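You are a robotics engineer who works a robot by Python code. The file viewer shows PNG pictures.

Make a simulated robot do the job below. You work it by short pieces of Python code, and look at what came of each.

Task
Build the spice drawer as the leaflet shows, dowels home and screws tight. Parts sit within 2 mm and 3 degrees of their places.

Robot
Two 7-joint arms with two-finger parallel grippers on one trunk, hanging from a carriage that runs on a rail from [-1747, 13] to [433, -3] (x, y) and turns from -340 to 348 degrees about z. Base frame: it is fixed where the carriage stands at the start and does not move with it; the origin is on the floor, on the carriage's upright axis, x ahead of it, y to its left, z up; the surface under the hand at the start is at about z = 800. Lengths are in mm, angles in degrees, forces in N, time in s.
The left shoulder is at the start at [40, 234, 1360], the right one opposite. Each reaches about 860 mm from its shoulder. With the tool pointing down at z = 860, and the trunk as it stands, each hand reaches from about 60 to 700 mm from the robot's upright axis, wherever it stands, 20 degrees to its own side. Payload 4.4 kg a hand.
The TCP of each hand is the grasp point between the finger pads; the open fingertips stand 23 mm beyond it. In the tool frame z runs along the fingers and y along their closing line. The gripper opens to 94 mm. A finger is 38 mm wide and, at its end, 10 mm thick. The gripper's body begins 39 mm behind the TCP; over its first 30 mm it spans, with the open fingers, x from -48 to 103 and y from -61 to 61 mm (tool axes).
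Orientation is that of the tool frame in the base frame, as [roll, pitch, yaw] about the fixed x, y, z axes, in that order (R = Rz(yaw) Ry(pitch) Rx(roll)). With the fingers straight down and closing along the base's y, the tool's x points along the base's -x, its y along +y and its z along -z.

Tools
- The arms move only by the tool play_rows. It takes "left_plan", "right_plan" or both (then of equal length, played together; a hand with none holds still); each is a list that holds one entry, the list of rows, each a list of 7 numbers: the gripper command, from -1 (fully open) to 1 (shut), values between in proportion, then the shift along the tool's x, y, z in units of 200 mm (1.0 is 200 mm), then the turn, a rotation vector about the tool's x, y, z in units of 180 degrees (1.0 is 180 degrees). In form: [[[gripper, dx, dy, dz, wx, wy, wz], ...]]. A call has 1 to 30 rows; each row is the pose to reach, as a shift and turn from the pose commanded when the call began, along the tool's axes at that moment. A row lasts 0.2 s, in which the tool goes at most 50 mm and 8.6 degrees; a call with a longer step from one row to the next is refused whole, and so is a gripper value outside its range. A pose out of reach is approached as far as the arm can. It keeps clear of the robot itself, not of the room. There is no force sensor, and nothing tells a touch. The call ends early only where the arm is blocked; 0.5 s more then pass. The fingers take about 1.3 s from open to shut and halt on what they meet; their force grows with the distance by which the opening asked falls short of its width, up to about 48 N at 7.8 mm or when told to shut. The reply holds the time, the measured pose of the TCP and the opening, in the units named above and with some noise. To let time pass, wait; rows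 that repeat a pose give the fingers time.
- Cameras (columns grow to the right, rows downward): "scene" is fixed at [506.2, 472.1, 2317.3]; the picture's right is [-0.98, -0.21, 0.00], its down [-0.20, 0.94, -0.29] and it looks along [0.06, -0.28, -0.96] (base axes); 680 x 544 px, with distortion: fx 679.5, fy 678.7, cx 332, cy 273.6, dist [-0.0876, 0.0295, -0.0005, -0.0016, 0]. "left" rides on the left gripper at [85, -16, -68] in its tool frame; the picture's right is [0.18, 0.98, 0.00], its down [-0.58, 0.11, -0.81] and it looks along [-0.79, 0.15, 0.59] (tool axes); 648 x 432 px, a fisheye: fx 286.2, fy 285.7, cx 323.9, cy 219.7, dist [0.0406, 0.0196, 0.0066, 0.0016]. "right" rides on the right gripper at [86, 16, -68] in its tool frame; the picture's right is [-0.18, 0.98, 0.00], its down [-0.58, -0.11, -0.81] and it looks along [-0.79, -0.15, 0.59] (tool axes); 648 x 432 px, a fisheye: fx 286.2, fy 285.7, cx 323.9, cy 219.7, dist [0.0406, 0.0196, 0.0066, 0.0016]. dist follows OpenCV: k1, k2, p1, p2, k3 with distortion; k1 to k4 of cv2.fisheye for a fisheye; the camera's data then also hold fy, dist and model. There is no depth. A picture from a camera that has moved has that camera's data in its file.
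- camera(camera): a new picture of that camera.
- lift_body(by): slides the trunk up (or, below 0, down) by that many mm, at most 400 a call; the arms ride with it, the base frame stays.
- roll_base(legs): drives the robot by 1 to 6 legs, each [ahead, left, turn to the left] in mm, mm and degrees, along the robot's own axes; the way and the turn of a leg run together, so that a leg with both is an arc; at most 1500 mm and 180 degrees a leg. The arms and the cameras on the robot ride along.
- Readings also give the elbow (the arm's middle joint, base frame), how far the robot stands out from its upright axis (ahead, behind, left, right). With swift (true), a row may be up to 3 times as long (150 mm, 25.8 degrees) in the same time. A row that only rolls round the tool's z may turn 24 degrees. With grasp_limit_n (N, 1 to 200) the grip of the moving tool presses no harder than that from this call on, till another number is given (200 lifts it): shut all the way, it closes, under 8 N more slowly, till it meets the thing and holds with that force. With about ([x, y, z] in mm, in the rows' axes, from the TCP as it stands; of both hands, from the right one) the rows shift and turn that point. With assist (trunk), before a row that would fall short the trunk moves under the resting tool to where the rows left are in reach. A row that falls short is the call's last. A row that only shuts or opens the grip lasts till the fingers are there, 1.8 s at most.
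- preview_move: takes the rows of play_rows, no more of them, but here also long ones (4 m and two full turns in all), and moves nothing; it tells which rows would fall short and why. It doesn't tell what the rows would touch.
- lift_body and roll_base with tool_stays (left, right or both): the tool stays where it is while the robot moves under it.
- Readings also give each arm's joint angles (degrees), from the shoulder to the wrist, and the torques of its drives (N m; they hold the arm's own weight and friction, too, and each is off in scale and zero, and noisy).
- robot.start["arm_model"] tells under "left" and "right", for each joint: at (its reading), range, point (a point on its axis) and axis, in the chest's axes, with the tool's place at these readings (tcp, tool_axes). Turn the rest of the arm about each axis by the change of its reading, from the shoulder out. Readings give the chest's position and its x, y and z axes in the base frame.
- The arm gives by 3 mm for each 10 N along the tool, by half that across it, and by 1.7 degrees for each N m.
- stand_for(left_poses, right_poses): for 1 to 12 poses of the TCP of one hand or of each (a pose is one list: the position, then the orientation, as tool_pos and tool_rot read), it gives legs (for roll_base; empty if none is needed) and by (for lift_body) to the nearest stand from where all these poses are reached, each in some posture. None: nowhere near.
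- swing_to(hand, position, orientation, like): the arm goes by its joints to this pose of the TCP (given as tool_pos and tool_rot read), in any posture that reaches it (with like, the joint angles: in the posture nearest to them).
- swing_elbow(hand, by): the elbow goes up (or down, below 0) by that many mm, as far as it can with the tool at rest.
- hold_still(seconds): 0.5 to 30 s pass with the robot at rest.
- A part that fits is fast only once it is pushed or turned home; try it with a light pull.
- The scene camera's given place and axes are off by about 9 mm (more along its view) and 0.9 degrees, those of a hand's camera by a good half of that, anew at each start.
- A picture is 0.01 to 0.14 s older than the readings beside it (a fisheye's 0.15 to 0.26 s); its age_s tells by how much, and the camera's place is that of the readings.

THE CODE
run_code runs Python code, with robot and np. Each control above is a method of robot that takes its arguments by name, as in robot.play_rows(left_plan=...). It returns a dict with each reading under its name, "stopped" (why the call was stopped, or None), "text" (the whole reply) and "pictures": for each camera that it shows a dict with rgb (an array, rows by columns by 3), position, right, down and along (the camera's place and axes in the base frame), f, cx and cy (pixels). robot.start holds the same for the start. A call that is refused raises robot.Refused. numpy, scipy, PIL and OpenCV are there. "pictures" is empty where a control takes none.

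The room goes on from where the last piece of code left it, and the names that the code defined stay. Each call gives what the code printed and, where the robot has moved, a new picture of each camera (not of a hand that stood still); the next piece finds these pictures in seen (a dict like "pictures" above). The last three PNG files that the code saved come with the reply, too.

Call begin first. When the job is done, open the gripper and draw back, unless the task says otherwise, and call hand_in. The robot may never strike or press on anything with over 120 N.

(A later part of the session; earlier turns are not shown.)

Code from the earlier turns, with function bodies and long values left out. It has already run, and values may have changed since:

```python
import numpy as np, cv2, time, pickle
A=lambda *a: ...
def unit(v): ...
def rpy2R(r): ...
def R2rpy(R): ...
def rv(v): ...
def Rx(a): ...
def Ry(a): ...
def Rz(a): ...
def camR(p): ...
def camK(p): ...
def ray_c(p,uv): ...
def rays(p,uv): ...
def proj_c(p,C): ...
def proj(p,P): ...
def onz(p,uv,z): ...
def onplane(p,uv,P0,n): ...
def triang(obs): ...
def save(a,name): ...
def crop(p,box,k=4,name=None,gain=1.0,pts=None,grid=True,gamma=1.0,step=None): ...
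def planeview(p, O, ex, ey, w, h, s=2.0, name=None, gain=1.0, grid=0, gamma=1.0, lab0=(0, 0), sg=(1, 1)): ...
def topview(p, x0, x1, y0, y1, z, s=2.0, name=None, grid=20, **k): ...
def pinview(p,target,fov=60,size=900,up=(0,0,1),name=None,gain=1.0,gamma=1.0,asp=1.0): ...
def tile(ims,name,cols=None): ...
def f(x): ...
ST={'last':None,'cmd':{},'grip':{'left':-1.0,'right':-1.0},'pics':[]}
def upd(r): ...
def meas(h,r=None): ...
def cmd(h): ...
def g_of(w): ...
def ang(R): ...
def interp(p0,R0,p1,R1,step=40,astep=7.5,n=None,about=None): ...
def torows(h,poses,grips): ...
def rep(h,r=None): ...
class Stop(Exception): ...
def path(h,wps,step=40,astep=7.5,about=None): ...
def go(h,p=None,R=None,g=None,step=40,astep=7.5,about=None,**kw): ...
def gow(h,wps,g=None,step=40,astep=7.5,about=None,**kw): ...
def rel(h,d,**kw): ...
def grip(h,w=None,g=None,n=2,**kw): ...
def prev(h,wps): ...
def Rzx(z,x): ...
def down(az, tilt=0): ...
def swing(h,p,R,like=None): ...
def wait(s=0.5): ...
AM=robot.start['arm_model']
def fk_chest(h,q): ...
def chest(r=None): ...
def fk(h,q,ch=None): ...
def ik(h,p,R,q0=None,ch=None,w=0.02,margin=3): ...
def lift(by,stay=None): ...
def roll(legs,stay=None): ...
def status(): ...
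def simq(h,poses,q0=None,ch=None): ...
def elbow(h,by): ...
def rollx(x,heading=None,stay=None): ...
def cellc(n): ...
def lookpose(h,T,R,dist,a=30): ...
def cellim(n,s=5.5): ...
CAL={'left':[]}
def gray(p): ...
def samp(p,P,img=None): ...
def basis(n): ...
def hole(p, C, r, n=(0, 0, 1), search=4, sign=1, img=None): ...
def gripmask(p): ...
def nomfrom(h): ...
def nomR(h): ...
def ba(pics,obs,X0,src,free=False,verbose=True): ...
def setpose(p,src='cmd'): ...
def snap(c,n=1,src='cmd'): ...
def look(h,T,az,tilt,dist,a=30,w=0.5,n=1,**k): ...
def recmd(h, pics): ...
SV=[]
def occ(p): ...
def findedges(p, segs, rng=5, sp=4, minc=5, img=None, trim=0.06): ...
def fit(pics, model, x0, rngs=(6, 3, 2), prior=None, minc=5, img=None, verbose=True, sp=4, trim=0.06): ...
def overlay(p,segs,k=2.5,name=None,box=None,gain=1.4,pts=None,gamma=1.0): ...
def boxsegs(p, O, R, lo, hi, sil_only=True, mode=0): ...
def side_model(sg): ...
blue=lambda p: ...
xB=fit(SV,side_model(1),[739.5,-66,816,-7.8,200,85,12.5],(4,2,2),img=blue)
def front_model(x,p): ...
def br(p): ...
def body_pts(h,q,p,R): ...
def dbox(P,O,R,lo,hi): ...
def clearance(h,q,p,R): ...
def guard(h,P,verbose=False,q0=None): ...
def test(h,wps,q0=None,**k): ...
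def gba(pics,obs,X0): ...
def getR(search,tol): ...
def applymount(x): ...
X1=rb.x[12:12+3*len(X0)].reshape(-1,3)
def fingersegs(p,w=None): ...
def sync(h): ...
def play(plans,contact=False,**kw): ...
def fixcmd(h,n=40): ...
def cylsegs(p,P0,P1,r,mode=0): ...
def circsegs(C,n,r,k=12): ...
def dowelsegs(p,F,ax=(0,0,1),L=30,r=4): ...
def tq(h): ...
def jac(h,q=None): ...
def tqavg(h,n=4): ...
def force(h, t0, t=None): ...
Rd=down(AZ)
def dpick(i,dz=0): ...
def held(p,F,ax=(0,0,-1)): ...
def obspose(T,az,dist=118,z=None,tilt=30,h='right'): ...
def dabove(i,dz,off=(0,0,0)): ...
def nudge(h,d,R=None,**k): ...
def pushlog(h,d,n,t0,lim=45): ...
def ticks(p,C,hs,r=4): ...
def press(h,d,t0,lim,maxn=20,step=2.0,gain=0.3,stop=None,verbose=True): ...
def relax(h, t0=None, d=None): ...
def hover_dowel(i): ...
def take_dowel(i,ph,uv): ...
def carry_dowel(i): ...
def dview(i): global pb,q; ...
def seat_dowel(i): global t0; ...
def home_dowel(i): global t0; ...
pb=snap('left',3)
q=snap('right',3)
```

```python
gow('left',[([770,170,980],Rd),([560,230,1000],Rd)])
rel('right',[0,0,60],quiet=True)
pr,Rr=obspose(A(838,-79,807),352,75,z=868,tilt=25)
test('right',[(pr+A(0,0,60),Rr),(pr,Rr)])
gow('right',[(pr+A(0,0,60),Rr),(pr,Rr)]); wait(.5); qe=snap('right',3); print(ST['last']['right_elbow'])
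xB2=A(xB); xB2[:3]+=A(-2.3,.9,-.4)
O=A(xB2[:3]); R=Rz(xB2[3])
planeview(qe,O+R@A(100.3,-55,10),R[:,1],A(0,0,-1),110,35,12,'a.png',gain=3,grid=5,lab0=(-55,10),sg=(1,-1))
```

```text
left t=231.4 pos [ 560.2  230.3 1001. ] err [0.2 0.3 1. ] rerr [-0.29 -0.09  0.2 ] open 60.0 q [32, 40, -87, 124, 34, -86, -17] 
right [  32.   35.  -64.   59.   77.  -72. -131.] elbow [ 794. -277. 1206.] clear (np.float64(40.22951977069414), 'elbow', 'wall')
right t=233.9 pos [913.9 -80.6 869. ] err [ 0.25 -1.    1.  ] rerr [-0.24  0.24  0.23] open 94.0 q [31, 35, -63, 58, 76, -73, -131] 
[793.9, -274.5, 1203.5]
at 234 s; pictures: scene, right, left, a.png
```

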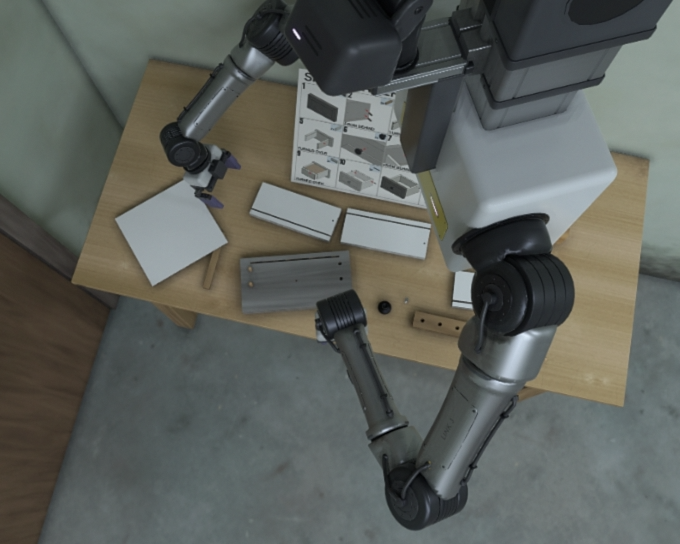

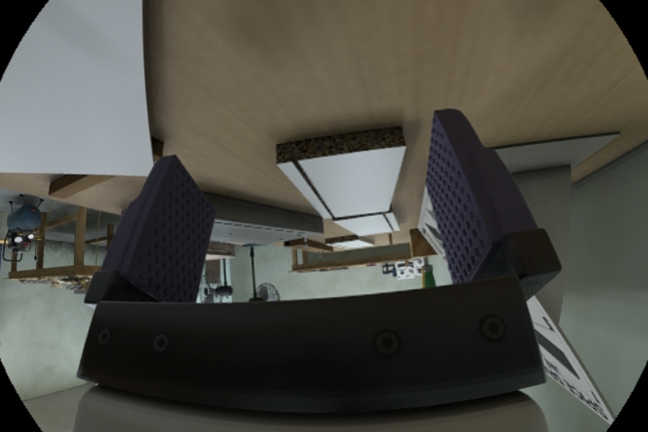

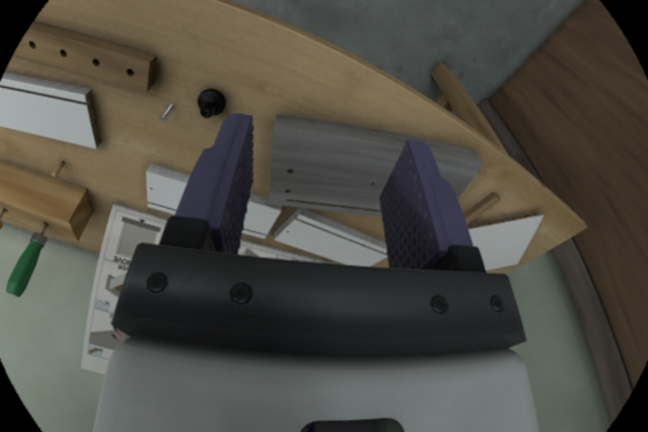

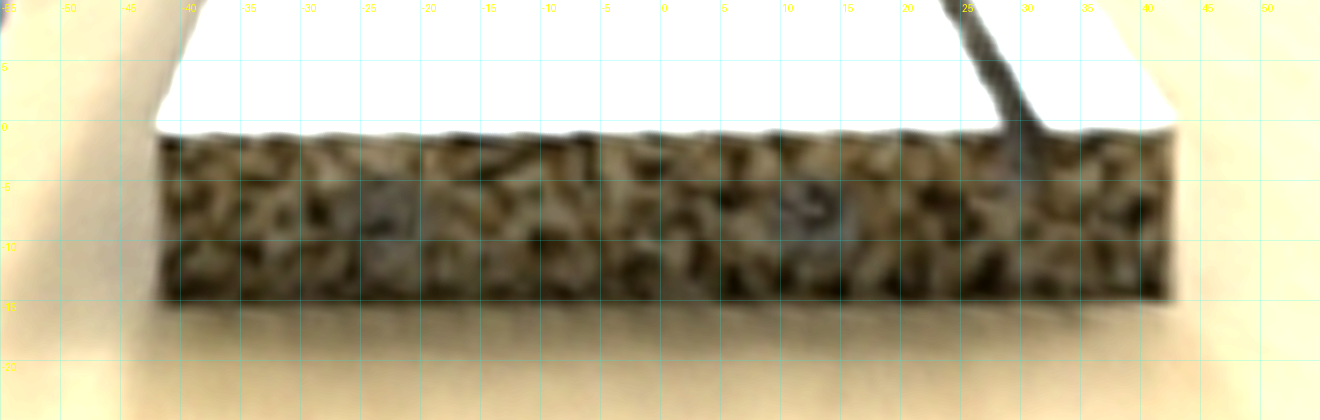

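```python
def sidepick(xs,s=20,z=825.5):
    R=Rz(xs[3]); return A(xs[0],xs[1],z)+R@A(s,0,0), down(xs[3])
pk,Rk=sidepick(xB2)
q0=test('right',[(cmd('right')[0]+A(0,20,50),None),(pk+A(0,0,60),Rk),(pk,Rk)])
print(q0)
# alternatives by elbow swing
def swivels(h,p,R,n=60,ch=None,seed=0):
    rs=np.random.RandomState(seed); lo,hi=A(AM[h]['range']).T; out=[]
    for i in range(n):
        q,e=ik(h,p,R,lo+(hi-lo)*rs.rand(7),ch,w=0.003)
        if e<1: out.append((q,fk(h,q,ch)[2][3],clearance(h,q,p,R) if ch is None else None,np.min(np.minimum(q-lo,hi-q))))
    return out
for o in sorted(swivels('right',pk,Rk,25),key=lambda o:o[1][0]): print(o[0].round(),o[1].round(),'%.0f'%o[2][0],o[2][1:],'%.0f'%o[3])
```

```text
guard: right row 2/9 (np.float64(21.209316454845407), 'elbow', 'wall') q=[  29.   41.  -63.   79.   70.  -73. -115.]
None
[ -11.  -18.   20.   89.  -13.  -73. -164.] [ 459. -117. 1114.] 42 ('body', 'leaflet') 5
[ -14.    5.   -7.   89.    3.  -75. -137.] [ 506. -243. 1102.] -20 ('elbow', 'leaflet') 28
[ -12.   13.  -17.   89.    9.  -74. -128.] [ 537. -279. 1107.] -37 ('elbow', 'leaflet') 36
[   6.   35.  -56.   89. -154.   64.   84.] [ 677. -338. 1154.] -0 ('elbow', 'wall') 10
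[   8.   36.  -61.   89. -153.   63.   87.] [ 691. -338. 1160.] 0 ('elbow', 'wall') 11
[ 12.  38. -67.  89.  29. -61. -89.] [ 709. -336. 1168.] 2 ('elbow', 'wall') 54
[  21.   40.  -81.   89. -148.   57.   99.] [ 745. -327. 1186.] 11 ('elbow', 'wall') 16
[ 28.  40. -92.  89.  34. -54. -74.] [ 773. -314. 1202.] 24 ('elbow', 'wall') 55
at 234 s; pictures: none, as the robot has not moved
```

```python
lib12=r'''
CH=[None]
_chest0=chest
def chest(r=None): return CH[0] if CH[0] is not None else _chest0(r)
def sim(h,q0,wps,start=None,verbose=True,tag=''):
    q=A(q0); p,R=start if start is not None else fk(h,q)[:2]; lo,hi=A(AM[h]['range']).T
    for w in wps:
        p1=p if w[0] is None else A(w[0]); R1=R if w[1] is None else w[1]; best=(1e9,); em=0; mg=999
        for pp,RR in interp(p,R,p1,R1,60,12):
            q,e=ik(h,pp,RR,q,margin=0.5); best=min(best,clearance(h,q,pp,RR)); em=max(em,e); mg=min(mg,np.min(np.minimum(q-lo,hi-q)))
        p,R=p1,R1
        if verbose: print(tag,h,p.round(),'q',q.round().astype(int).tolist(),'elb',fk(h,q)[2][3].round(),'clr %.0f %s/%s'%best,'e %.0f mg %.0f'%(em,mg))
    return q
def qnow(h): return A(ST['last'][h+'_joint angles'])
def armgap(qL,qR):
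    a=body_pts('left',qL,*fk('left',qL)[:2]); b=body_pts('right',qR,*fk('right',qR)[:2])
    return min((round(np.linalg.norm(P-Q)-r-s),n,m) for P,r,n in a for Q,s,m in b)
'''
open('lib12.py','w').write(lib12); exec(lib12)
for X,hd,z in [(430,45,1473),(430,55,1473)]:
    CH[0]=(A(X,-3,z),Rz(hd)); print('----',X,hd,z)
    pH=A(760,90,1010); RH_=down(-15)
    qr=sim('right',qnow('right'),[([850,0,930],Rk),(pk+A(0,0,60),Rk),(pk,Rk),(pk+A(0,0,100),Rk),(pH,RH_)])
    d=RH_[:,0]; pL=pH-d*(120-34)+A(0,0,-17.5)
    RL=Rzx(d,np.cross([0,0,1],d)*-1)
    ql=sim('left',qnow('left'),[([480,250,1000],down(170)),([450,200,1000],Rzx(d-A(0,0,1),RL[:,0])),(pL-d*80,RL),(pL,RL)])
    print(armgap(ql,qr))
    ql=sim('left',ql,[([620,150,1100],Rzx([0,0,-1],RL[:,0])),(None,down(180)),([795,120,1030],down(106.4)),([795,120,975],None)])
CH[0]=None
```

```text
---- 430 45 1473
 right [850.   0. 930.] q [12, 53, -60, 108, 38, -69, -75] elb [ 870. -294. 1234.] clr 44 elbow/wall e 0 mg 36
 right [757. -68. 886.] q [-1, 53, -64, 111, 22, -62, -65] elb [ 829. -333. 1224.] clr 5 elbow/wall e 0 mg 33
 right [757. -68. 826.] q [-1, 47, -65, 98, 21, -55, -67] elb [ 810. -314. 1196.] clr 24 elbow/wall e 0 mg 46
 right [757. -68. 926.] q [-1, 56, -63, 118, 23, -67, -63] elb [ 841. -343. 1243.] clr -5 elbow/wall e 0 mg 26
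 right [ 760.   90. 1010.] q [15, 39, -59, 121, 33, -93, -57] elb [ 846. -225. 1182.] clr 25 elbow/wall e 0 mg 22
 left [ 480.  250. 1000.] q [18, 42, -77, 128, 26, -90, 24] elb [ 202.  420. 1189.] clr 225 body/table e 0 mg 16
 left [ 450.  200. 1000.] q [-30, 44, -41, 128, 14, -33, 81] elb [  33.  280. 1217.] clr 183 body/table e 0 mg 14
 left [600. 133. 992.] q [-9, 27, -61, 99, 14, 20, 81] elb [ 160.  266. 1129.] clr 122 body/table e 0 mg 21
 left [677. 112. 992.] q [-4, 17, -62, 92, 14, 15, 81] elb [ 227.  244. 1107.] clr 122 body/table e 0 mg 40
(83, 'body', 'hand')
 left [ 620.  150. 1100.] q [29, 12, -77, 123, 34, -114, 120] elb [ 392.  356. 1150.] clr 148 body/table e 0 mg 1
 left [ 620.  150. 1100.] q [47, 13, -92, 123, 47, -102, 61] elb [ 443.  421. 1216.] clr 307 elbow/table e 0 mg 2
 left [ 795.  120. 1030.] q [58, -9, -103, 79, 59, -78, -24] elb [ 571.  344. 1273.] clr 255 body/table e 0 mg 14
 left [795. 120. 975.] q [53, -11, -105, 70, 57, -73, -27] elb [ 564.  323. 1250.] clr 200 body/table e 0 mg 12
---- 430 55 1473
 right [850.   0. 930.] q [3, 61, -57, 112, 36, -61, -64] elb [ 919. -265. 1271.] clr 73 elbow/wall e 0 mg 32
 right [757. -68. 886.] q [-10, 57, -61, 113, 17, -57, -53] elb [ 876. -297. 1248.] clr 41 elbow/wall e 0 mg 31
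 right [757. -68. 826.] q [-9, 51, -62, 100, 17, -51, -56] elb [ 854. -281. 1215.] clr 42 body/leaflet e 0 mg 44
 right [757. -68. 926.] q [-11, 61, -60, 121, 18, -61, -51] elb [ 891. -304. 1270.] clr 34 elbow/wall e 0 mg 23
 right [ 760.   90. 1010.] q [8, 48, -55, 126, 33, -88, -48] elb [ 890. -208. 1207.] clr 57 elbow/wall e 0 mg 18
 left [ 480.  250. 1000.] q [22, 35, -79, 123, 28, -93, 16] elb [ 179.  378. 1175.] clr 225 body/table e 0 mg 21
 left [ 450.  200. 1000.] q [-21, 42, -45, 127, 27, -39, 67] elb [  21.  228. 1191.] clr 183 body/table e 0 mg 17
 left [600. 133. 992.] q [6, 28, -80, 97, 33, 21, 70] elb [ 166.  283. 1129.] clr 122 body/table e 0 mg 23
 left [677. 112. 992.] q [9, 16, -79, 88, 34, 17, 69] elb [ 234.  258. 1110.] clr 122 body/table e 0 mg 39
(83, 'body', 'hand')
 left [ 620.  150. 1100.] q [30, 5, -79, 118, 34, -114, 113] elb [ 367.  325. 1151.] clr 148 body/table e 0 mg 1
 left [ 620.  150. 1100.] q [47, 7, -94, 118, 48, -102, 54] elb [ 409.  396. 1217.] clr 297 elbow/table e 0 mg 2
 left [ 795.  120. 1030.] q [56, -18, -104, 72, 60, -78, -31] elb [ 543.  312. 1273.] clr 255 body/table e 0 mg 5
 left [795. 120. 975.] q [51, -20, -108, 62, 58, -72, -36] elb [ 538.  287. 1251.] clr 200 body/table e 0 mg 3
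at 234 s; pictures: none, as the robot has not moved
```

```python
lib13=r'''
def circle(h,p,R,q0=None,dq=8):
    # walk the self-motion from q0 both ways
    q,e=ik(h,p,R,q0,margin=2); out=[]
    if e>2: return out
    lo,hi=A(AM[h]['range']).T
    for sg in (-1,1):
        qq=q.copy(); nprev=None; L=[]
        for i in range(40):
            n=np.linalg.svd(jac(h,qq))[2][-1]
            n=n*(np.sign(n@nprev) if nprev is not None else sg*np.sign(n[2])); nprev=n
            q2,e=ik(h,p,R,qq+n*dq*1.5,margin=2)
            if e>1 or np.linalg.norm(q2-qq)<dq*0.5: break
            qq=q2; L.append(qq)
        out=(L[::-1]+[q]) if sg<0 else out+L
    return [(q,fk(h,q)[2][3],clearance(h,q,p,R),np.min(np.minimum(q-lo,hi-q))) for q in out]
def showcircle(h,p,R,q0=None,every=2):
    for o in circle(h,p,R,q0)[::every]: print('  ',o[0].round().astype(int).tolist(),o[1].round(),'%.0f %s/%s'%o[2],'mg %.0f'%o[3])
'''
open('lib13.py','w').write(lib13); exec(lib13)
for X,hd,z in [(400,28,1473),(400,28,1560),(280,28,1500)]:
    CH[0]=(A(X,-3,z),Rz(hd)); print('----',X,hd,z); showcircle('right',pk,Rk,[28,30,-80,80,34,-60,-80],3)
CH[0]=None
```

```text
---- 400 28 1473
   [59, 25, -145, 89, 35, -33, -33] [ 864. -184. 1274.] 42 body/leaflet mg 2
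   [49, 34, -125, 89, 37, -42, -52] [ 839. -250. 1246.] 42 body/leaflet mg 22
   [33, 40, -100, 89, 35, -51, -70] [ 791. -303. 1212.] 35 elbow/wall mg 47
   [16, 39, -74, 89, 30, -59, -85] [ 729. -333. 1177.] 5 elbow/wall mg 55
   [1, 32, -49, 89, 23, -67, -101] [ 653. -336. 1143.] 1 fore/leaflet mg 48
   [-10, 19, -25, 89, 13, -72, -119] [ 569. -303. 1115.] -30 elbow/leaflet mg 42
   [-14, 3, -5, 89, 1, -75, -140] [ 499. -232. 1102.] -11 elbow/leaflet mg 26
   [-12, -15, 16, 89, -11, -73, -160] [ 462. -138. 1110.] 42 body/leaflet mg 8
---- 400 28 1560
   [47, 18, -143, 66, 42, -23, -42] [ 811. -164. 1295.] 42 body/leaflet mg 4
   [37, 26, -119, 66, 42, -33, -64] [ 787. -222. 1274.] 42 body/leaflet mg 28
   [24, 29, -92, 66, 37, -41, -81] [ 742. -264. 1248.] 42 body/leaflet mg 52
   [11, 27, -66, 66, 29, -49, -97] [ 684. -283. 1223.] 42 body/leaflet mg 50
   [0, 19, -39, 66, 19, -55, -114] [ 617. -273. 1200.] 42 body/leaflet mg 42
   [-6, 7, -15, 66, 7, -58, -132] [ 555. -231. 1186.] 42 body/leaflet mg 30
   [-7, -7, 10, 66, -6, -58, -151] [ 516. -164. 1186.] 42 body/leaflet mg 16
   [-2, -19, 34, 66, -18, -55, -170] [ 509.  -90. 1200.] 42 body/leaflet mg 2
---- 280 28 1500
   [59, 23, -145, 66, 74, -20, -74] [ 741. -173. 1297.] 42 body/leaflet mg 2
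   [51, 30, -124, 66, 66, -30, -84] [ 724. -221. 1275.] 42 body/leaflet mg 23
   [38, 35, -97, 66, 56, -42, -95] [ 687. -263. 1240.] 42 body/leaflet mg 50
   [24, 33, -70, 66, 45, -52, -106] [ 638. -282. 1204.] 42 body/leaflet mg 56
   [13, 26, -43, 66, 32, -61, -119] [ 581. -276. 1169.] 23 elbow/leaflet mg 49
   [6, 15, -18, 66, 18, -67, -134] [ 524. -239. 1141.] 11 elbow/leaflet mg 38
   [4, 2, 6, 66, 1, -70, -151] [ 483. -177. 1129.] 42 body/leaflet mg 21
   [8, -11, 29, 66, -15, -68, -167] [ 468. -103. 1137.] 42 body/leaflet mg 5
at 234 s; pictures: none, as the robot has not moved
```

```python
go('right',[880,0,930],Rk,quiet=True); print(ST['last']['right_elbow'])
lift(88)
pH=A(780,90,1030); RH_=down(-15)
qr=sim('right',qnow('right'),[([800,0,930],Rk),(pk+A(0,0,60),Rk),(pk,Rk),(pk+A(0,0,40),Rk),(pk+A(20,60,90),Rk),(pH,RH_)])
d=RH_[:,0]; pL=pH-d*(120-34)+A(0,0,-17.5)
RL=Rzx(d,np.cross([0,0,1],d)*-1)
ql=sim('left',qnow('left'),[([500,250,1050],down(170)),([470,200,1020],Rzx(d-A(0,0,1),RL[:,0])),(pL-d*80,RL),(pL,RL)])
print(armgap(ql,qr))
ql=sim('left',ql,[([620,170,1100],Rzx([0,0,-1],RL[:,0])),(None,down(180)),([795,120,1030],down(106.4)),([795,120,975],None)])
```

```text
[800.3, -290.9, 1215.6]
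chest [398.1, -3.4, 1560.1] None
 right [800.   0. 930.] q [24, 32, -74, 83, 36, -64, -88] elb [ 752. -277. 1260.] clr 52 elbow/wall e 0 mg 47
 right [757. -68. 886.] q [17, 36, -75, 82, 31, -55, -86] elb [ 724. -318. 1256.] clr 20 elbow/wall e 0 mg 55
 right [757. -68. 826.] q [16, 29, -76, 65, 32, -46, -91] elb [ 707. -278. 1233.] clr 42 body/leaflet e 0 mg 52
 right [757. -68. 866.] q [17, 34, -76, 77, 31, -52, -88] elb [ 719. -306. 1248.] clr 32 elbow/wall e 0 mg 57
 right [777.  -8. 916.] q [22, 32, -75, 83, 33, -62, -86] elb [ 740. -281. 1253.] clr 43 elbow/wall e 0 mg 53
 right [ 780.   90. 1030.] q [29, 26, -71, 95, 36, -82, -74] elb [ 766. -230. 1260.] clr 69 elbow/wall e 0 mg 33
 left [ 500.  250. 1050.] q [12, 45, -73, 123, 24, -83, 36] elb [ 269.  470. 1283.] clr 275 body/table e 0 mg 20
 left [ 470.  200. 1020.] q [-37, 33, -32, 116, 1, -23, 92] elb [  80.  308. 1286.] clr 203 body/table e 0 mg 21
 left [ 620.  133. 1012.] q [-18, 14, -40, 83, -2, 30, 90] elb [ 207.  244. 1204.] clr 142 body/table e 0 mg 33
 left [ 697.  112. 1012.] q [-10, 7, -42, 75, -2, 27, 90] elb [ 274.  225. 1188.] clr 142 body/table e 0 mg 30
(83, 'body', 'hand')
 left [ 620.  170. 1100.] q [-3, 8, -42, 116, 5, -109, 91] elb [ 314.  255. 1186.] clr 166 body/table e 0 mg 6
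 left [ 620.  170. 1100.] q [14, 21, -62, 116, 23, -103, 39] elb [ 361.  364. 1214.] clr 310 elbow/table e 0 mg 6
 left [ 795.  120. 1030.] q [38, 1, -79, 71, 38, -81, -33] elb [ 542.  313. 1269.] clr 255 body/table e 0 mg 14
 left [795. 120. 975.] q [36, -2, -80, 58, 37, -72, -37] elb [ 542.  286. 1261.] clr 200 body/table e 0 mg 21
at 237 s; pictures: scene, right, left
```

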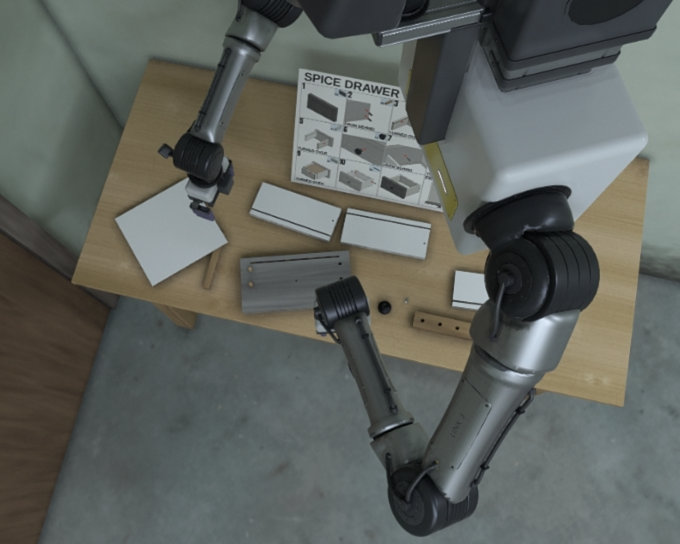

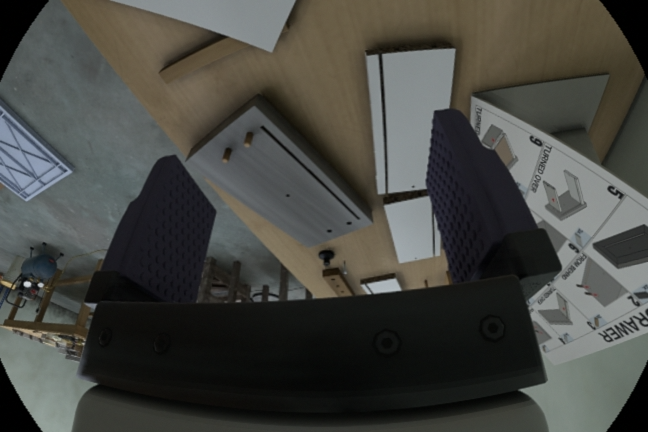

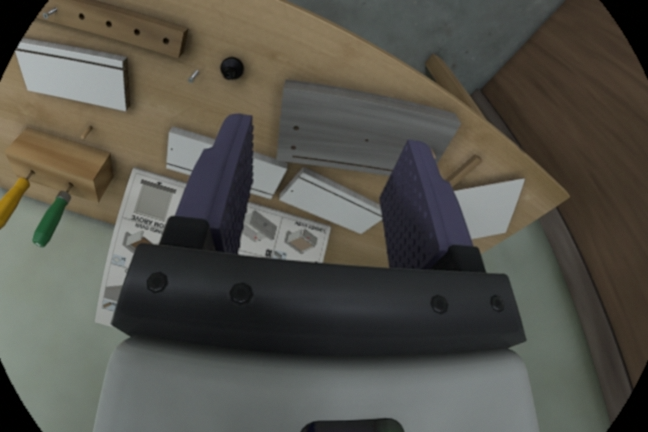

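```python
go('right',[800,0,930],Rk); print(ST['last']['right_elbow'])
elbow('right',45)
test('right',[(pk+A(0,0,60),Rk),(pk,Rk)])
go('right',pk+A(0,0,70),Rk); print(ST['last']['right_elbow']); wait(.5); pa=snap('right',2)
go('right',pk+A(0,0,35),Rk,step=15); wait(.5); pb=snap('right',2)
xB3=fit([pb],side_model(1),np.r_[xB2[:2],815,xB2[3],200.3,85.3,12.8],(8,3,2),img=blue,prior=[9,9,.5,9,.2,.2,.1])
overlay(pb,side_model(1)(xB3,pb)+fingersegs(pb),2,'a.png',box=(100,0,560,310))
```

```text
right t=238.4 pos [800.2  -0.1 931.5] err [ 0.2 -0.1  1.5] rerr [-0.01 -0.1   0.21] open 94.0 q [24, 32, -74, 83, 36, -64, -88] 
[754.6, -277.0, 1261.4]
right t=239.5 pos [800.7   0.2 931.8] err [0.7 0.2 1.8] rerr [ 0.07 -0.21  0.11] open 94.0 q [40, 33, -99, 83, 44, -54, -75] 
  elbow [808.8, -254.7, 1306.3] None
right [  29.   29. -101.   65.   39.  -39.  -76.] elbow [ 758. -253. 1257.] clear (np.float64(41.961139592951355), 'body', 'leaflet')
right t=240.6 pos [757.1 -68.8 895.9] err [ 0.34 -1.    0.4 ] rerr [ 0.07 -0.21  0.21] open 94.0 q [33, 38, -101, 85, 35, -48, -70] 
[785.3, -293.6, 1294.7]
right t=242.1 pos [756.8 -70.2 861.3] err [ 0.04 -2.4   0.8 ] rerr [-0.01 -0.1   0.21] open 94.0 q [31, 34, -102, 76, 37, -44, -72] 
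fit [735.91 -63.47 812.77  -8.01 200.3   85.26  11.69] n 195 med px 0.14
at 243 s; pictures: scene, right, a.png
```

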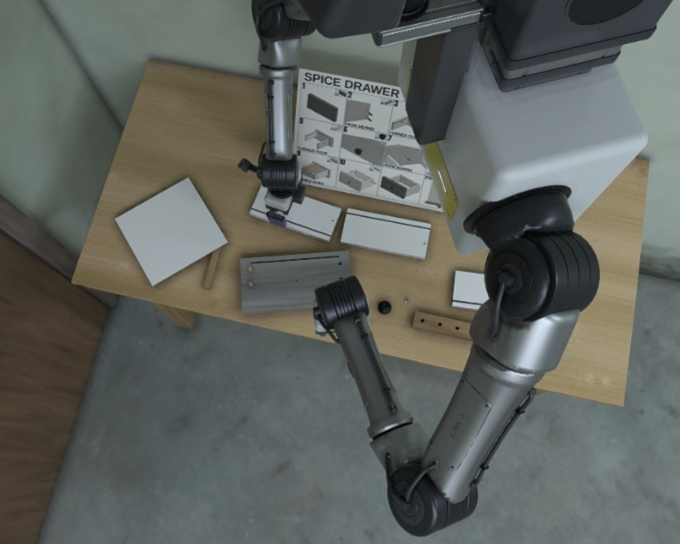

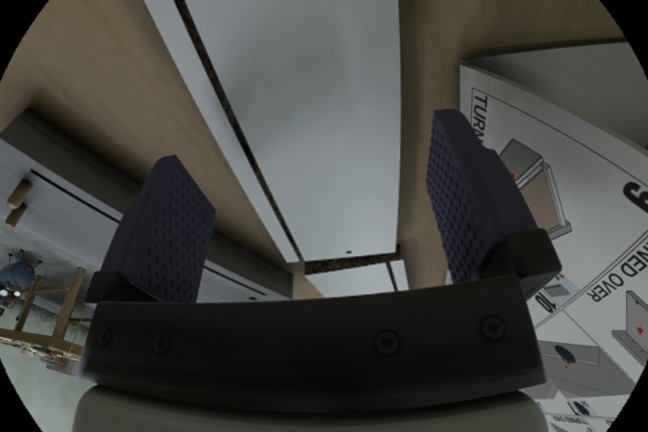

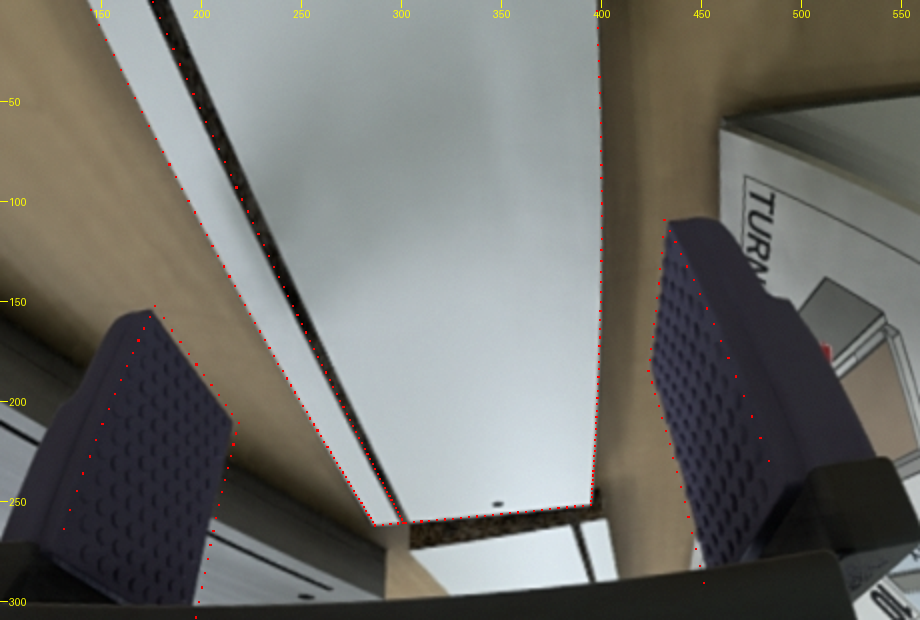

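```python
pk,Rk=sidepick(xB3,20,824.5)
go('right',pk+A(0,0,20),Rk,step=10); t0=tq('right'); go('right',pk,Rk,step=5); print(force('right',t0))
grip('right',g=1)
rel('right',[0,0,20],step=8); rel('right',[20,60,70],step=25); print(ST['last']['right_elbow'])
go('right',pH,RH_,step=30); wait(.5)
ph=snap('right',2)
def heldside(sg,h='right'):
    def m(x,p):
        # x: position of the top face's centre and a small turn, in the tool frame of the holder
        P,R=cmd(h) if p['cam']!=h else p['cmd']; O=P+R@x[:3]; Rr=R@rv(x[3:6])@np.diag([1,-1,-1])
        L,Wd,gy=200.3,85.2,12.7
        c=[O+Rr@A(a*L/2,b*Wd/2,0) for a,b in [(-1,-1),(1,-1),(1,1),(-1,1)]]
        S=[(c[i],c[(i+1)%4],O-(c[i]+c[(i+1)%4])/2) for i in range(4)]
        S.append((O+Rr@A(-L/2,sg*(Wd/2-gy),0),O+Rr@A(L/2,sg*(Wd/2-gy),0),'d'))
        return S
    return m
xh=fit([ph],heldside(1),[-20,0,11,0,0,0],(6,3,2),img=blue,prior=[2,2,2,1,2,1])
overlay(ph,heldside(1)(xh,ph),1.5,'a.png',box=(100,0,560,310))
```

```text
right t=243.4 pos [756.7 -68.1 846.5] err [ 0.99 -1.84  2.  ] rerr [-0.09  0.11  0.11] open 94.0 q [30, 32, -102, 72, 37, -42, -73] 
right t=244.8 pos [755.6 -67.  825.5] err [-0.11 -0.74  1.  ] rerr [-0.1   0.01  0.11] open 94.0 q [29, 29, -102, 65, 39, -38, -75] 
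[-0.91  1.79  0.31 -0.31  0.06  0.09]
right t=246.1 pos [755.4 -67.  825.5] err [-0.31 -0.74  1.  ] rerr [-0.18  0.13  0.11] open 84.9 q [29, 29, -102, 65, 39, -38, -75] 
right t=247.0 pos [754.6 -66.4 845.7] err [-1.11 -0.14  1.2 ] rerr [-0.2   0.03  0.11] open 84.9 q [30, 32, -101, 72, 37, -42, -73] 
right t=248.3 pos [776.   -7.1 916.4] err [ 0.29 -0.84  1.9 ] rerr [-0.2   0.03  0.11] open 84.9 q [38, 32, -101, 83, 41, -53, -71] 
[801.1, -254.2, 1297.7]
right t=249.9 pos [ 779.7   88.5 1031.6] err [-0.3 -1.5  1.6] rerr [-0.03 -0.1   0.5 ] open 84.9 q [46, 28, -94, 95, 47, -71, -61] 
fit [-20.04   1.42  11.98   4.56  -0.41  -0.08] n 119 med px 0.19
at 250 s; pictures: scene, right, a.png
```

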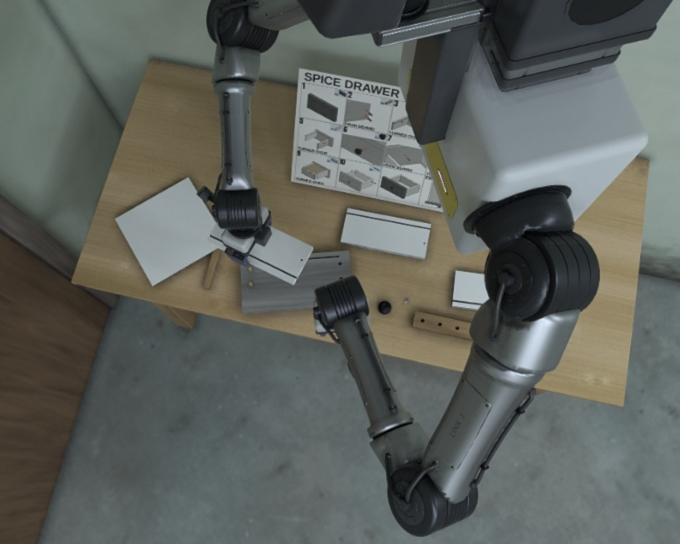

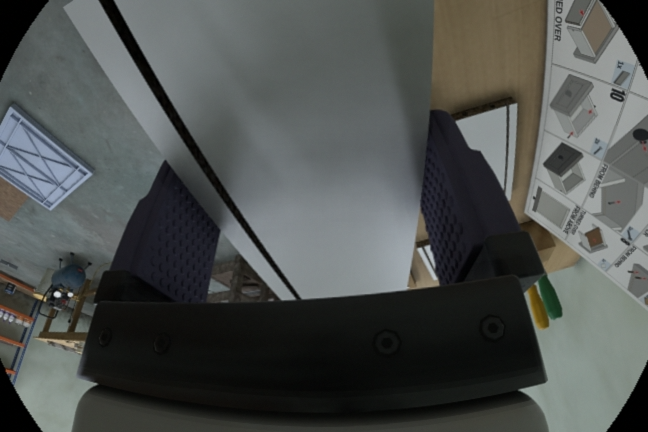

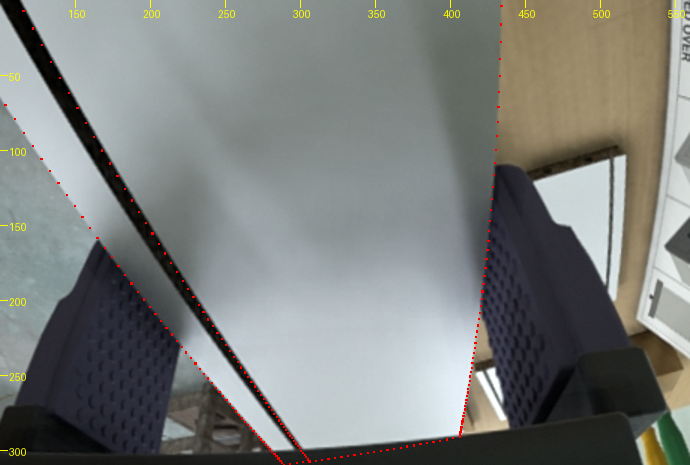

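```python
d=RH_[:,0]; RL=Rzx(d,-np.cross([0,0,1],d))
pL=pH-d*(120-36)+A(0,0,-18)+RL[:,0]*5.6
grip('left',45,quiet=True)
gow('left',[([500,250,1050],down(170)),([470,200,1020],Rzx(d-A(0,0,1),RL[:,0])),(pL-d*90,RL)]); wait(.5)
pl=snap('left',2)
def sidebox(p,O,R,sil=False,groove=0):
    # side frame: x toward the dowel end, z out of the grooved face, origin at the centre
    return boxsegs(p,O,R,[-100.15,-42.6,-7.4],[100.15,42.6,7.4],sil)
P,R=cmd('right'); Os=P+R@A(-20,0,19); Rs=R@np.diag([1,-1,-1])
overlay(pl,sidebox(pl,Os,Rs),3,'a.png',box=(180,0,480,250),gain=1.6)
```

```text
left t=257.4 pos [ 610.5  129.4 1010.6] err [ 0.02 -0.23 -1.4 ] rerr [-0.05 -0.19 -0.  ] open 44.9 q [-20, 14, -38, 83, -5, 32, 92]
at 258 s; pictures: scene, left, a.png
```

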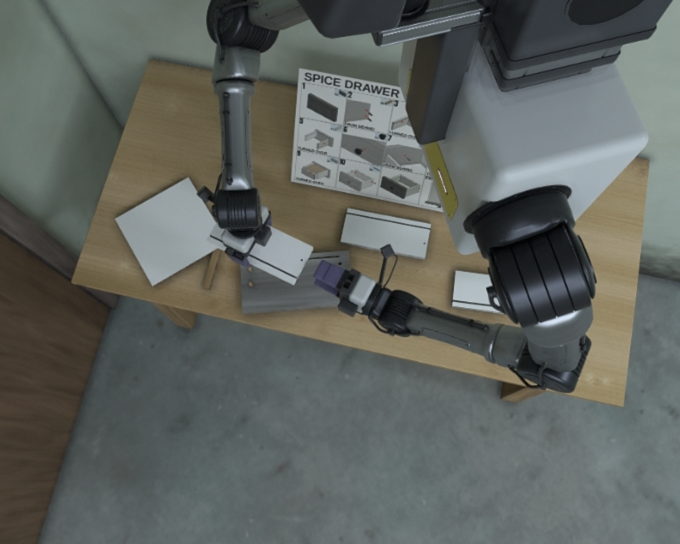

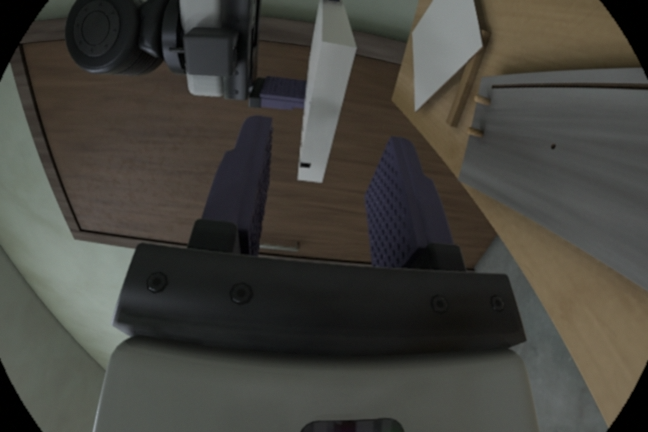

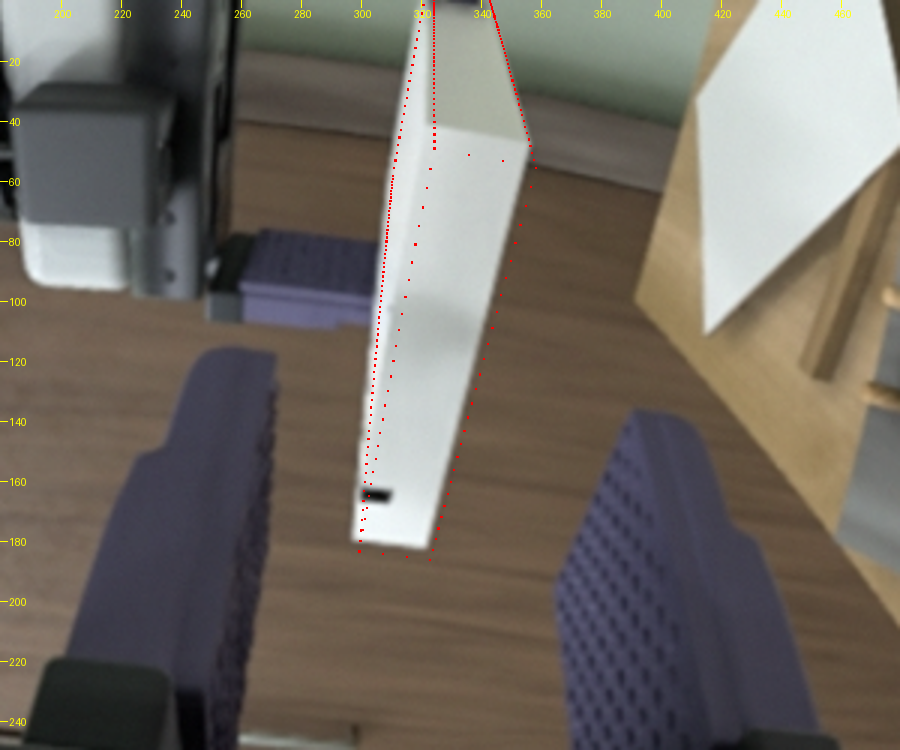

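```python
def sidem(O,R,sil=False):
    return lambda x,p: sidebox(p,O+x[:3],rv(x[3:6])@R,sil)
x=fit([pl],sidem(Os,Rs),np.zeros(6),(8,4,2),prior=[3,3,3,.5,.5,.5],img=blue)
Os2=Os+x[:3]; Rs2=rv(x[3:6])@Rs
pL=Os2+Rs2@A(-100.15+35,-5.6,0); RL=Rzx(Rs2[:,0],-Rs2[:,1])
go('left',pL-RL[:,2]*45,RL,step=20); wait(.5); pl2=snap('left',2)
x=fit([pl2],sidem(Os2,Rs2),np.zeros(6),(5,3,2),prior=[2,2,2,.4,.4,.4],img=blue)
overlay(pl2,sidem(Os2,Rs2)(x,pl2),3,'a.png',box=(180,0,480,270),gain=1.6)
```

```text
fit [-1.3  -2.97  1.85 -0.1  -0.06  0.21] n 106 med px 0.15
left t=258.9 pos [ 650.3  116.1 1010.4] err [-1.15  1.19 -2.29] rerr [ 0.32  0.11 -0.21] open 44.9 q [-17, 9, -38, 80, -8, 29, 94] 
fit [ 0.51 -0.1   0.49 -0.16 -0.12  0.31] n 111 med px 0.13
at 259 s; pictures: scene, left, a.png
```

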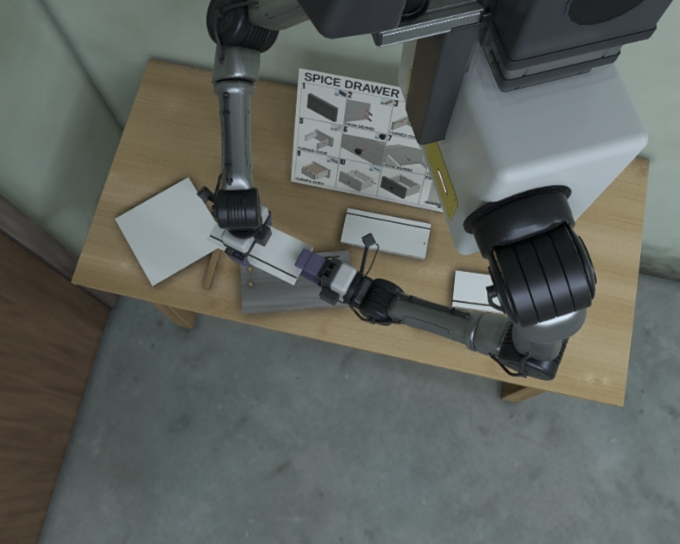

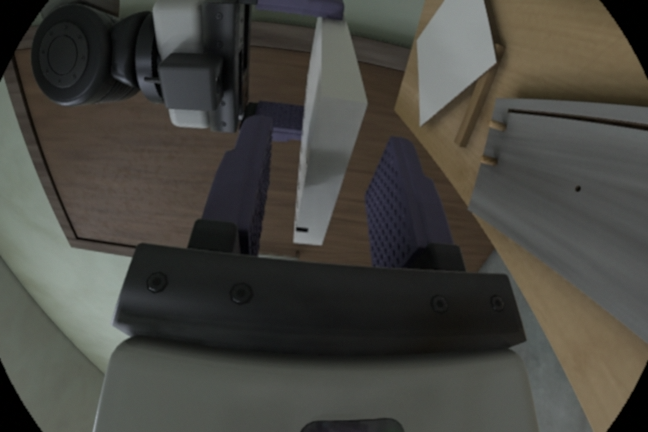

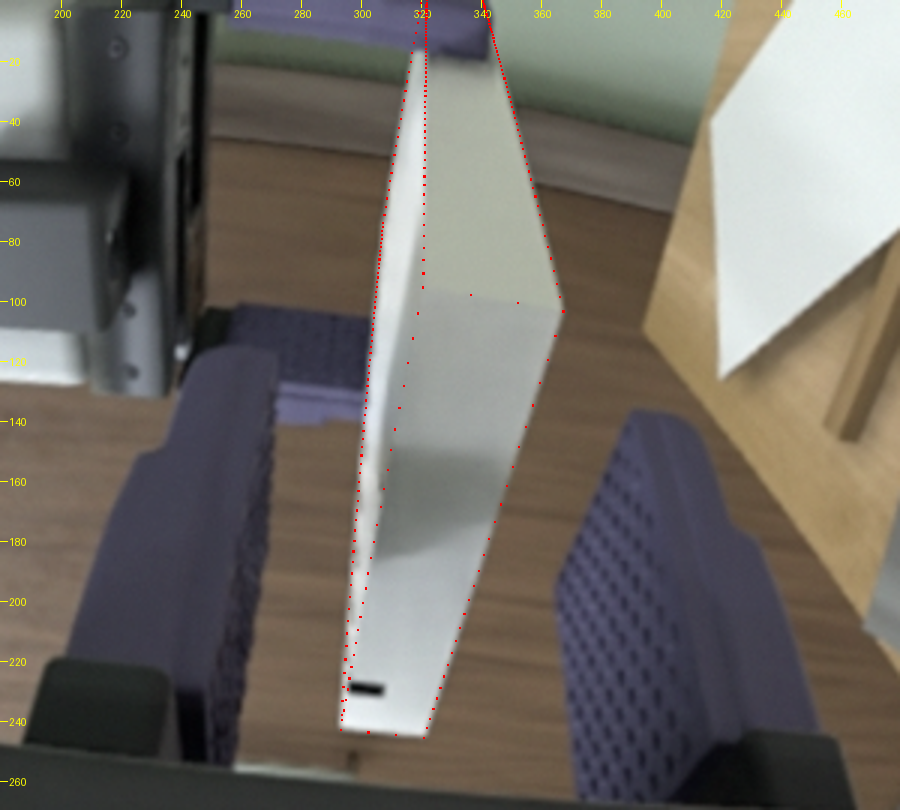

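```python
Os2=Os2+x[:3]; Rs2=rv(x[3:6])@Rs2
RL=Rzx(Rs2[:,0],-Rs2[:,1]); pL=Os2+Rs2@A(-100.15+38,-5.6,0)
go('left',pL-RL[:,2]*10,RL,step=10); t0=tq('left'); go('left',pL,RL,step=3); print(force('left',t0))
grip('left',22); grip('left',g=1); print(force('left',t0))
grip('right',94); rel('right',[0,0,30],step=10); rel('right',[60,-10,20]); wait(.5)
pl3=snap('left',2); ph=snap('right',2)
```

```text
left t=260.6 pos [ 686.9  105.4 1012.3] err [-1.73  0.67 -0.76] rerr [ 0.26  0.18 -0.12] open 44.9 q [-13, 6, -39, 76, -8, 28, 93] 
left t=261.6 pos [ 697.7  103.3 1012.1] err [-0.61  1.08 -1.  ] rerr [ 0.26  0.18 -0.12] open 44.9 q [-12, 5, -39, 75, -8, 27, 93] 
[ 2.4  -0.93 -1.59 -0.01 -0.04 -0.03]
left t=262.8 pos [ 697.7  103.  1012. ] err [-0.61  0.78 -1.1 ] rerr [ 0.26  0.18 -0.12] open 21.8 q [-12, 5, -39, 75, -8, 27, 93] 
left t=263.8 pos [ 697.5  103.2 1011.7] err [-0.81  0.98 -1.4 ] rerr [ 0.39  0.25 -0.22] open 15.0 q [-12, 5, -39, 75, -8, 27, 93] 
[-1.85  0.52  4.35  0.22  0.71 -0.18]
right t=264.8 pos [ 780.4   88.5 1030.7] err [ 0.4 -1.5  0.7] rerr [ 0.  -0.   0.3] open 94.3 q [46, 28, -94, 95, 47, -71, -61] 
right t=265.9 pos [ 778.7   87.6 1061.3] err [-1.3 -2.4  1.3] rerr [ 0.  -0.   0.3] open 94.3 q [48, 30, -94, 100, 48, -75, -60] 
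right t=266.8 pos [ 840.2   80.6 1081.1] err [0.2 0.6 1.1] rerr [0.03 0.1  0.3 ] open 94.3 q [52, 33, -91, 97, 54, -73, -68]
at 267 s; pictures: scene, right, left
```

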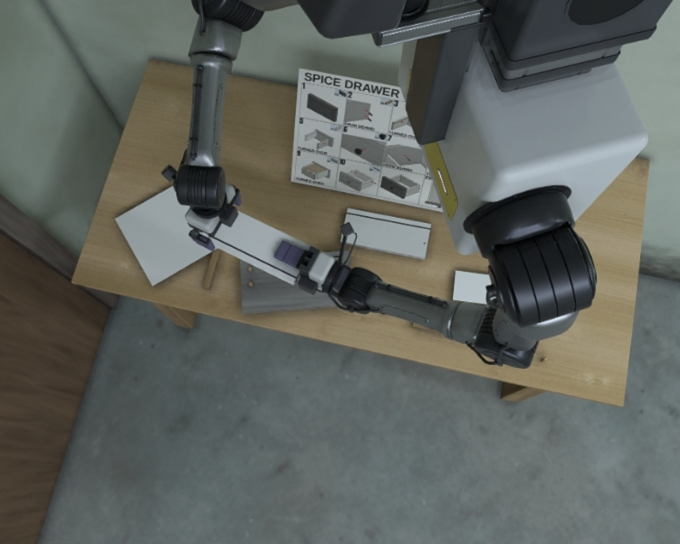

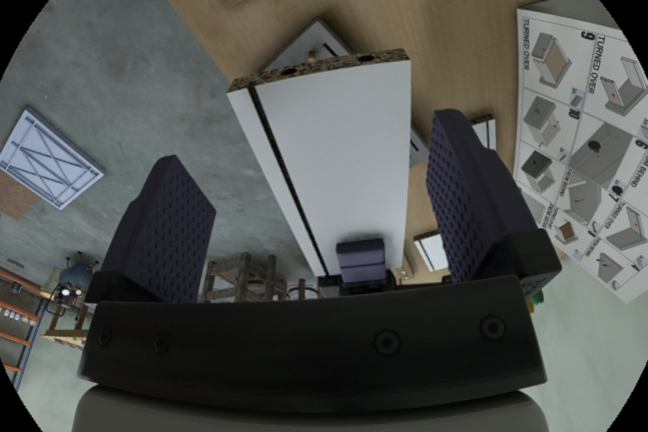

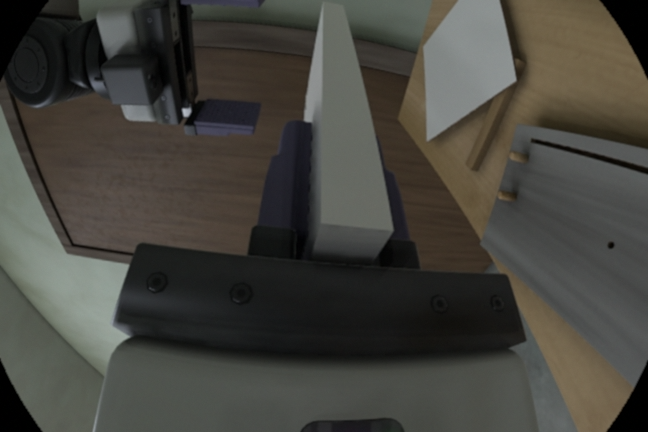

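```python
go('right',[900,20,1080],down(345,10),quiet=True)
gow('left',[([640,130,1040],None),([640,170,1110],Rzx([0,0,-1],RL[:,0])),(None,down(180)),([700,160,1130],down(106.6))],step=30,astep=6)
lift(-80); status()
DT=[A(800.7,102.9,826.9),A(790.5,136.9,826.9)]; DM=(DT[0]+DT[1])/2
for az in (340,286):
    pr,Rr=obspose(DM,az,130); sim('right',qnow('right'),[(pr+A(0,0,60),Rr),(pr,Rr)])
```

```text
left t=278.3 pos [ 699.5  160.1 1129.6] err [-0.5  0.1 -0.4] rerr [ 0.19  0.06 -0.2 ] open 14.9 q [39, 18, -80, 108, 42, -96, -20] 
chest [398.4, -2.4, 1478.9] None
left t=279.8 pos [ 699.4  160.2 1050.2] err [0. 0. 0.] rerr [0. 0. 0.] open 14.9 q [40, 18, -80, 108, 42, -96, -19] 
   elbow [494.0, 410.9, 1202.7] tq [13.15, -2.2, 8.24, 6.48, -0.34, -0.12, 0.18]
right t=279.8 pos [ 899.5   19.7 1002.8] err [0. 0. 0.] rerr [0. 0. 0.] open 94.3 q [53, 41, -88, 90, 71, -67, -87] 
   elbow [860.9, -275.1, 1298.3] tq [14.48, 0.34, 5.52, 2.21, 0.39, -0.24, -0.33]
robot [400.7, -3.6, 28.0] chest [398.4, -2.4, 1478.9]
 right [921.  85. 937.] q [47, 24, -78, 53, 93, -71, -112] elb [ 836. -174. 1243.] clr 104 elbow/wall e 0 mg 44
 right [921.  85. 877.] q [45, 13, -77, 30, 95, -69, -127] elb [ 806. -112. 1222.] clr 71 cam/table e 0 mg 28
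 right [841.  -2. 937.] q [30, 48, -76, 94, 68, -37, -40] elb [ 793. -350. 1247.] clr -12 elbow/wall e 0 mg 50
 right [841.  -2. 877.] q [28, 42, -77, 81, 74, -32, -51] elb [ 780. -324. 1219.] clr 14 elbow/wall e 0 mg 63
at 280 s; pictures: scene, right, left
```

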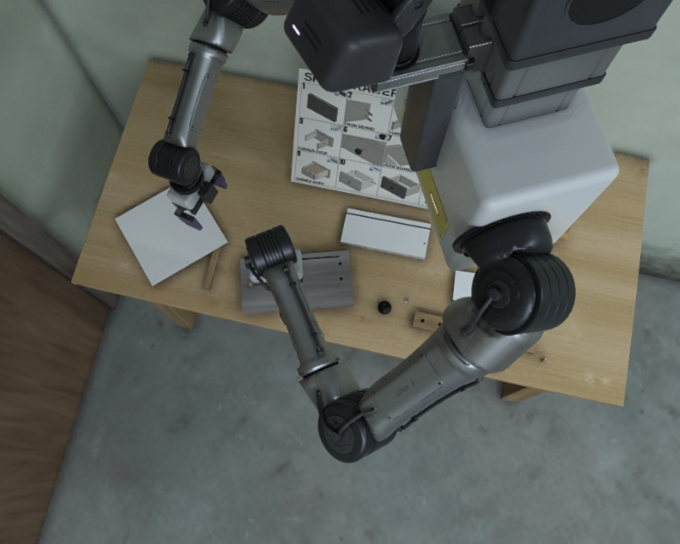

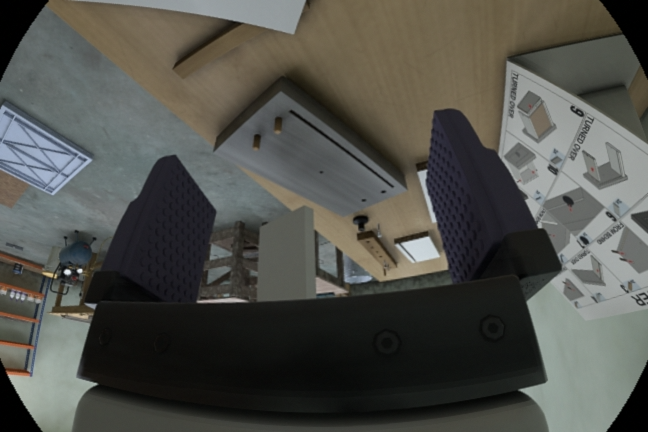

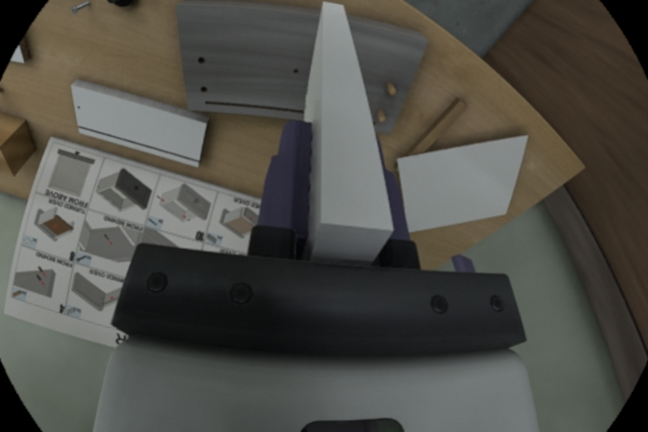

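```python
xF=fit(CAL['left']+CAL['right'],front_model,[683.05,102.3,826.7,16.4,252,126,-50.4,103],(3,2),img=br,prior=[9,9,9,9,9,9,9,.01])
print((X1[:5]-A(xF[:3]))@Rz(xF[3]))
xA=fit(SV,side_model(-1),[516.5,-57.5,815,0.9,200,85,12.5],(4,2,2),img=blue)
xB=fit(SV,side_model(1),xB2,(4,2,2),img=blue)
pl=snap('left',3)
def inhand(Rst,h='left',box=None):
    def m(x,p):
        P,R=p['cmd'] if p['cam']==h else p['other']
        O=P+R@x[:3]; Rr=R@rv(x[3:6])@Rst
        return sidebox(p,O,Rr) if box is None else boxsegs(p,O,Rr,box[0],box[1],False)
    return m
RstB=RL.T@Rs2; RstB=np.round(RstB); print(RstB)
xs=fit([pl,pl3],inhand(RstB),[-5.6,0,62.15,0,0,0],(5,3,2),prior=[2,1,2,1,1,1],img=blue)
overlay(pl,inhand(RstB)(xs,pl),3,'a.png',box=(280,0,420,270),gain=1.6)
```

```text
fit [683.12 102.13 826.53  16.45 251.75 125.92 -50.44 103.  ] n 3504 med px 0.39
[[-102.47    3.3     0.32]
 [-102.45  -32.83    0.38]
 [ 102.53    3.11    0.19]
 [ 102.49  -32.88    0.2 ]
 [  -0.02    0.19    0.09]]
fit [516.16 -58.1  814.02   0.91 200.73  85.26  12.76] n 495 med px 0.18
fit [737.65 -65.72 813.23  -7.68 201.59  86.69  13.36] n 513 med px 0.32
[[-0. -1.  0.]
 [-0. -0. -1.]
 [ 1. -0.  0.]]
fit [-5.27 -0.03 62.97  0.04 -0.15 -0.07] n 258 med px 0.09
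at 280 s; pictures: a.png
```

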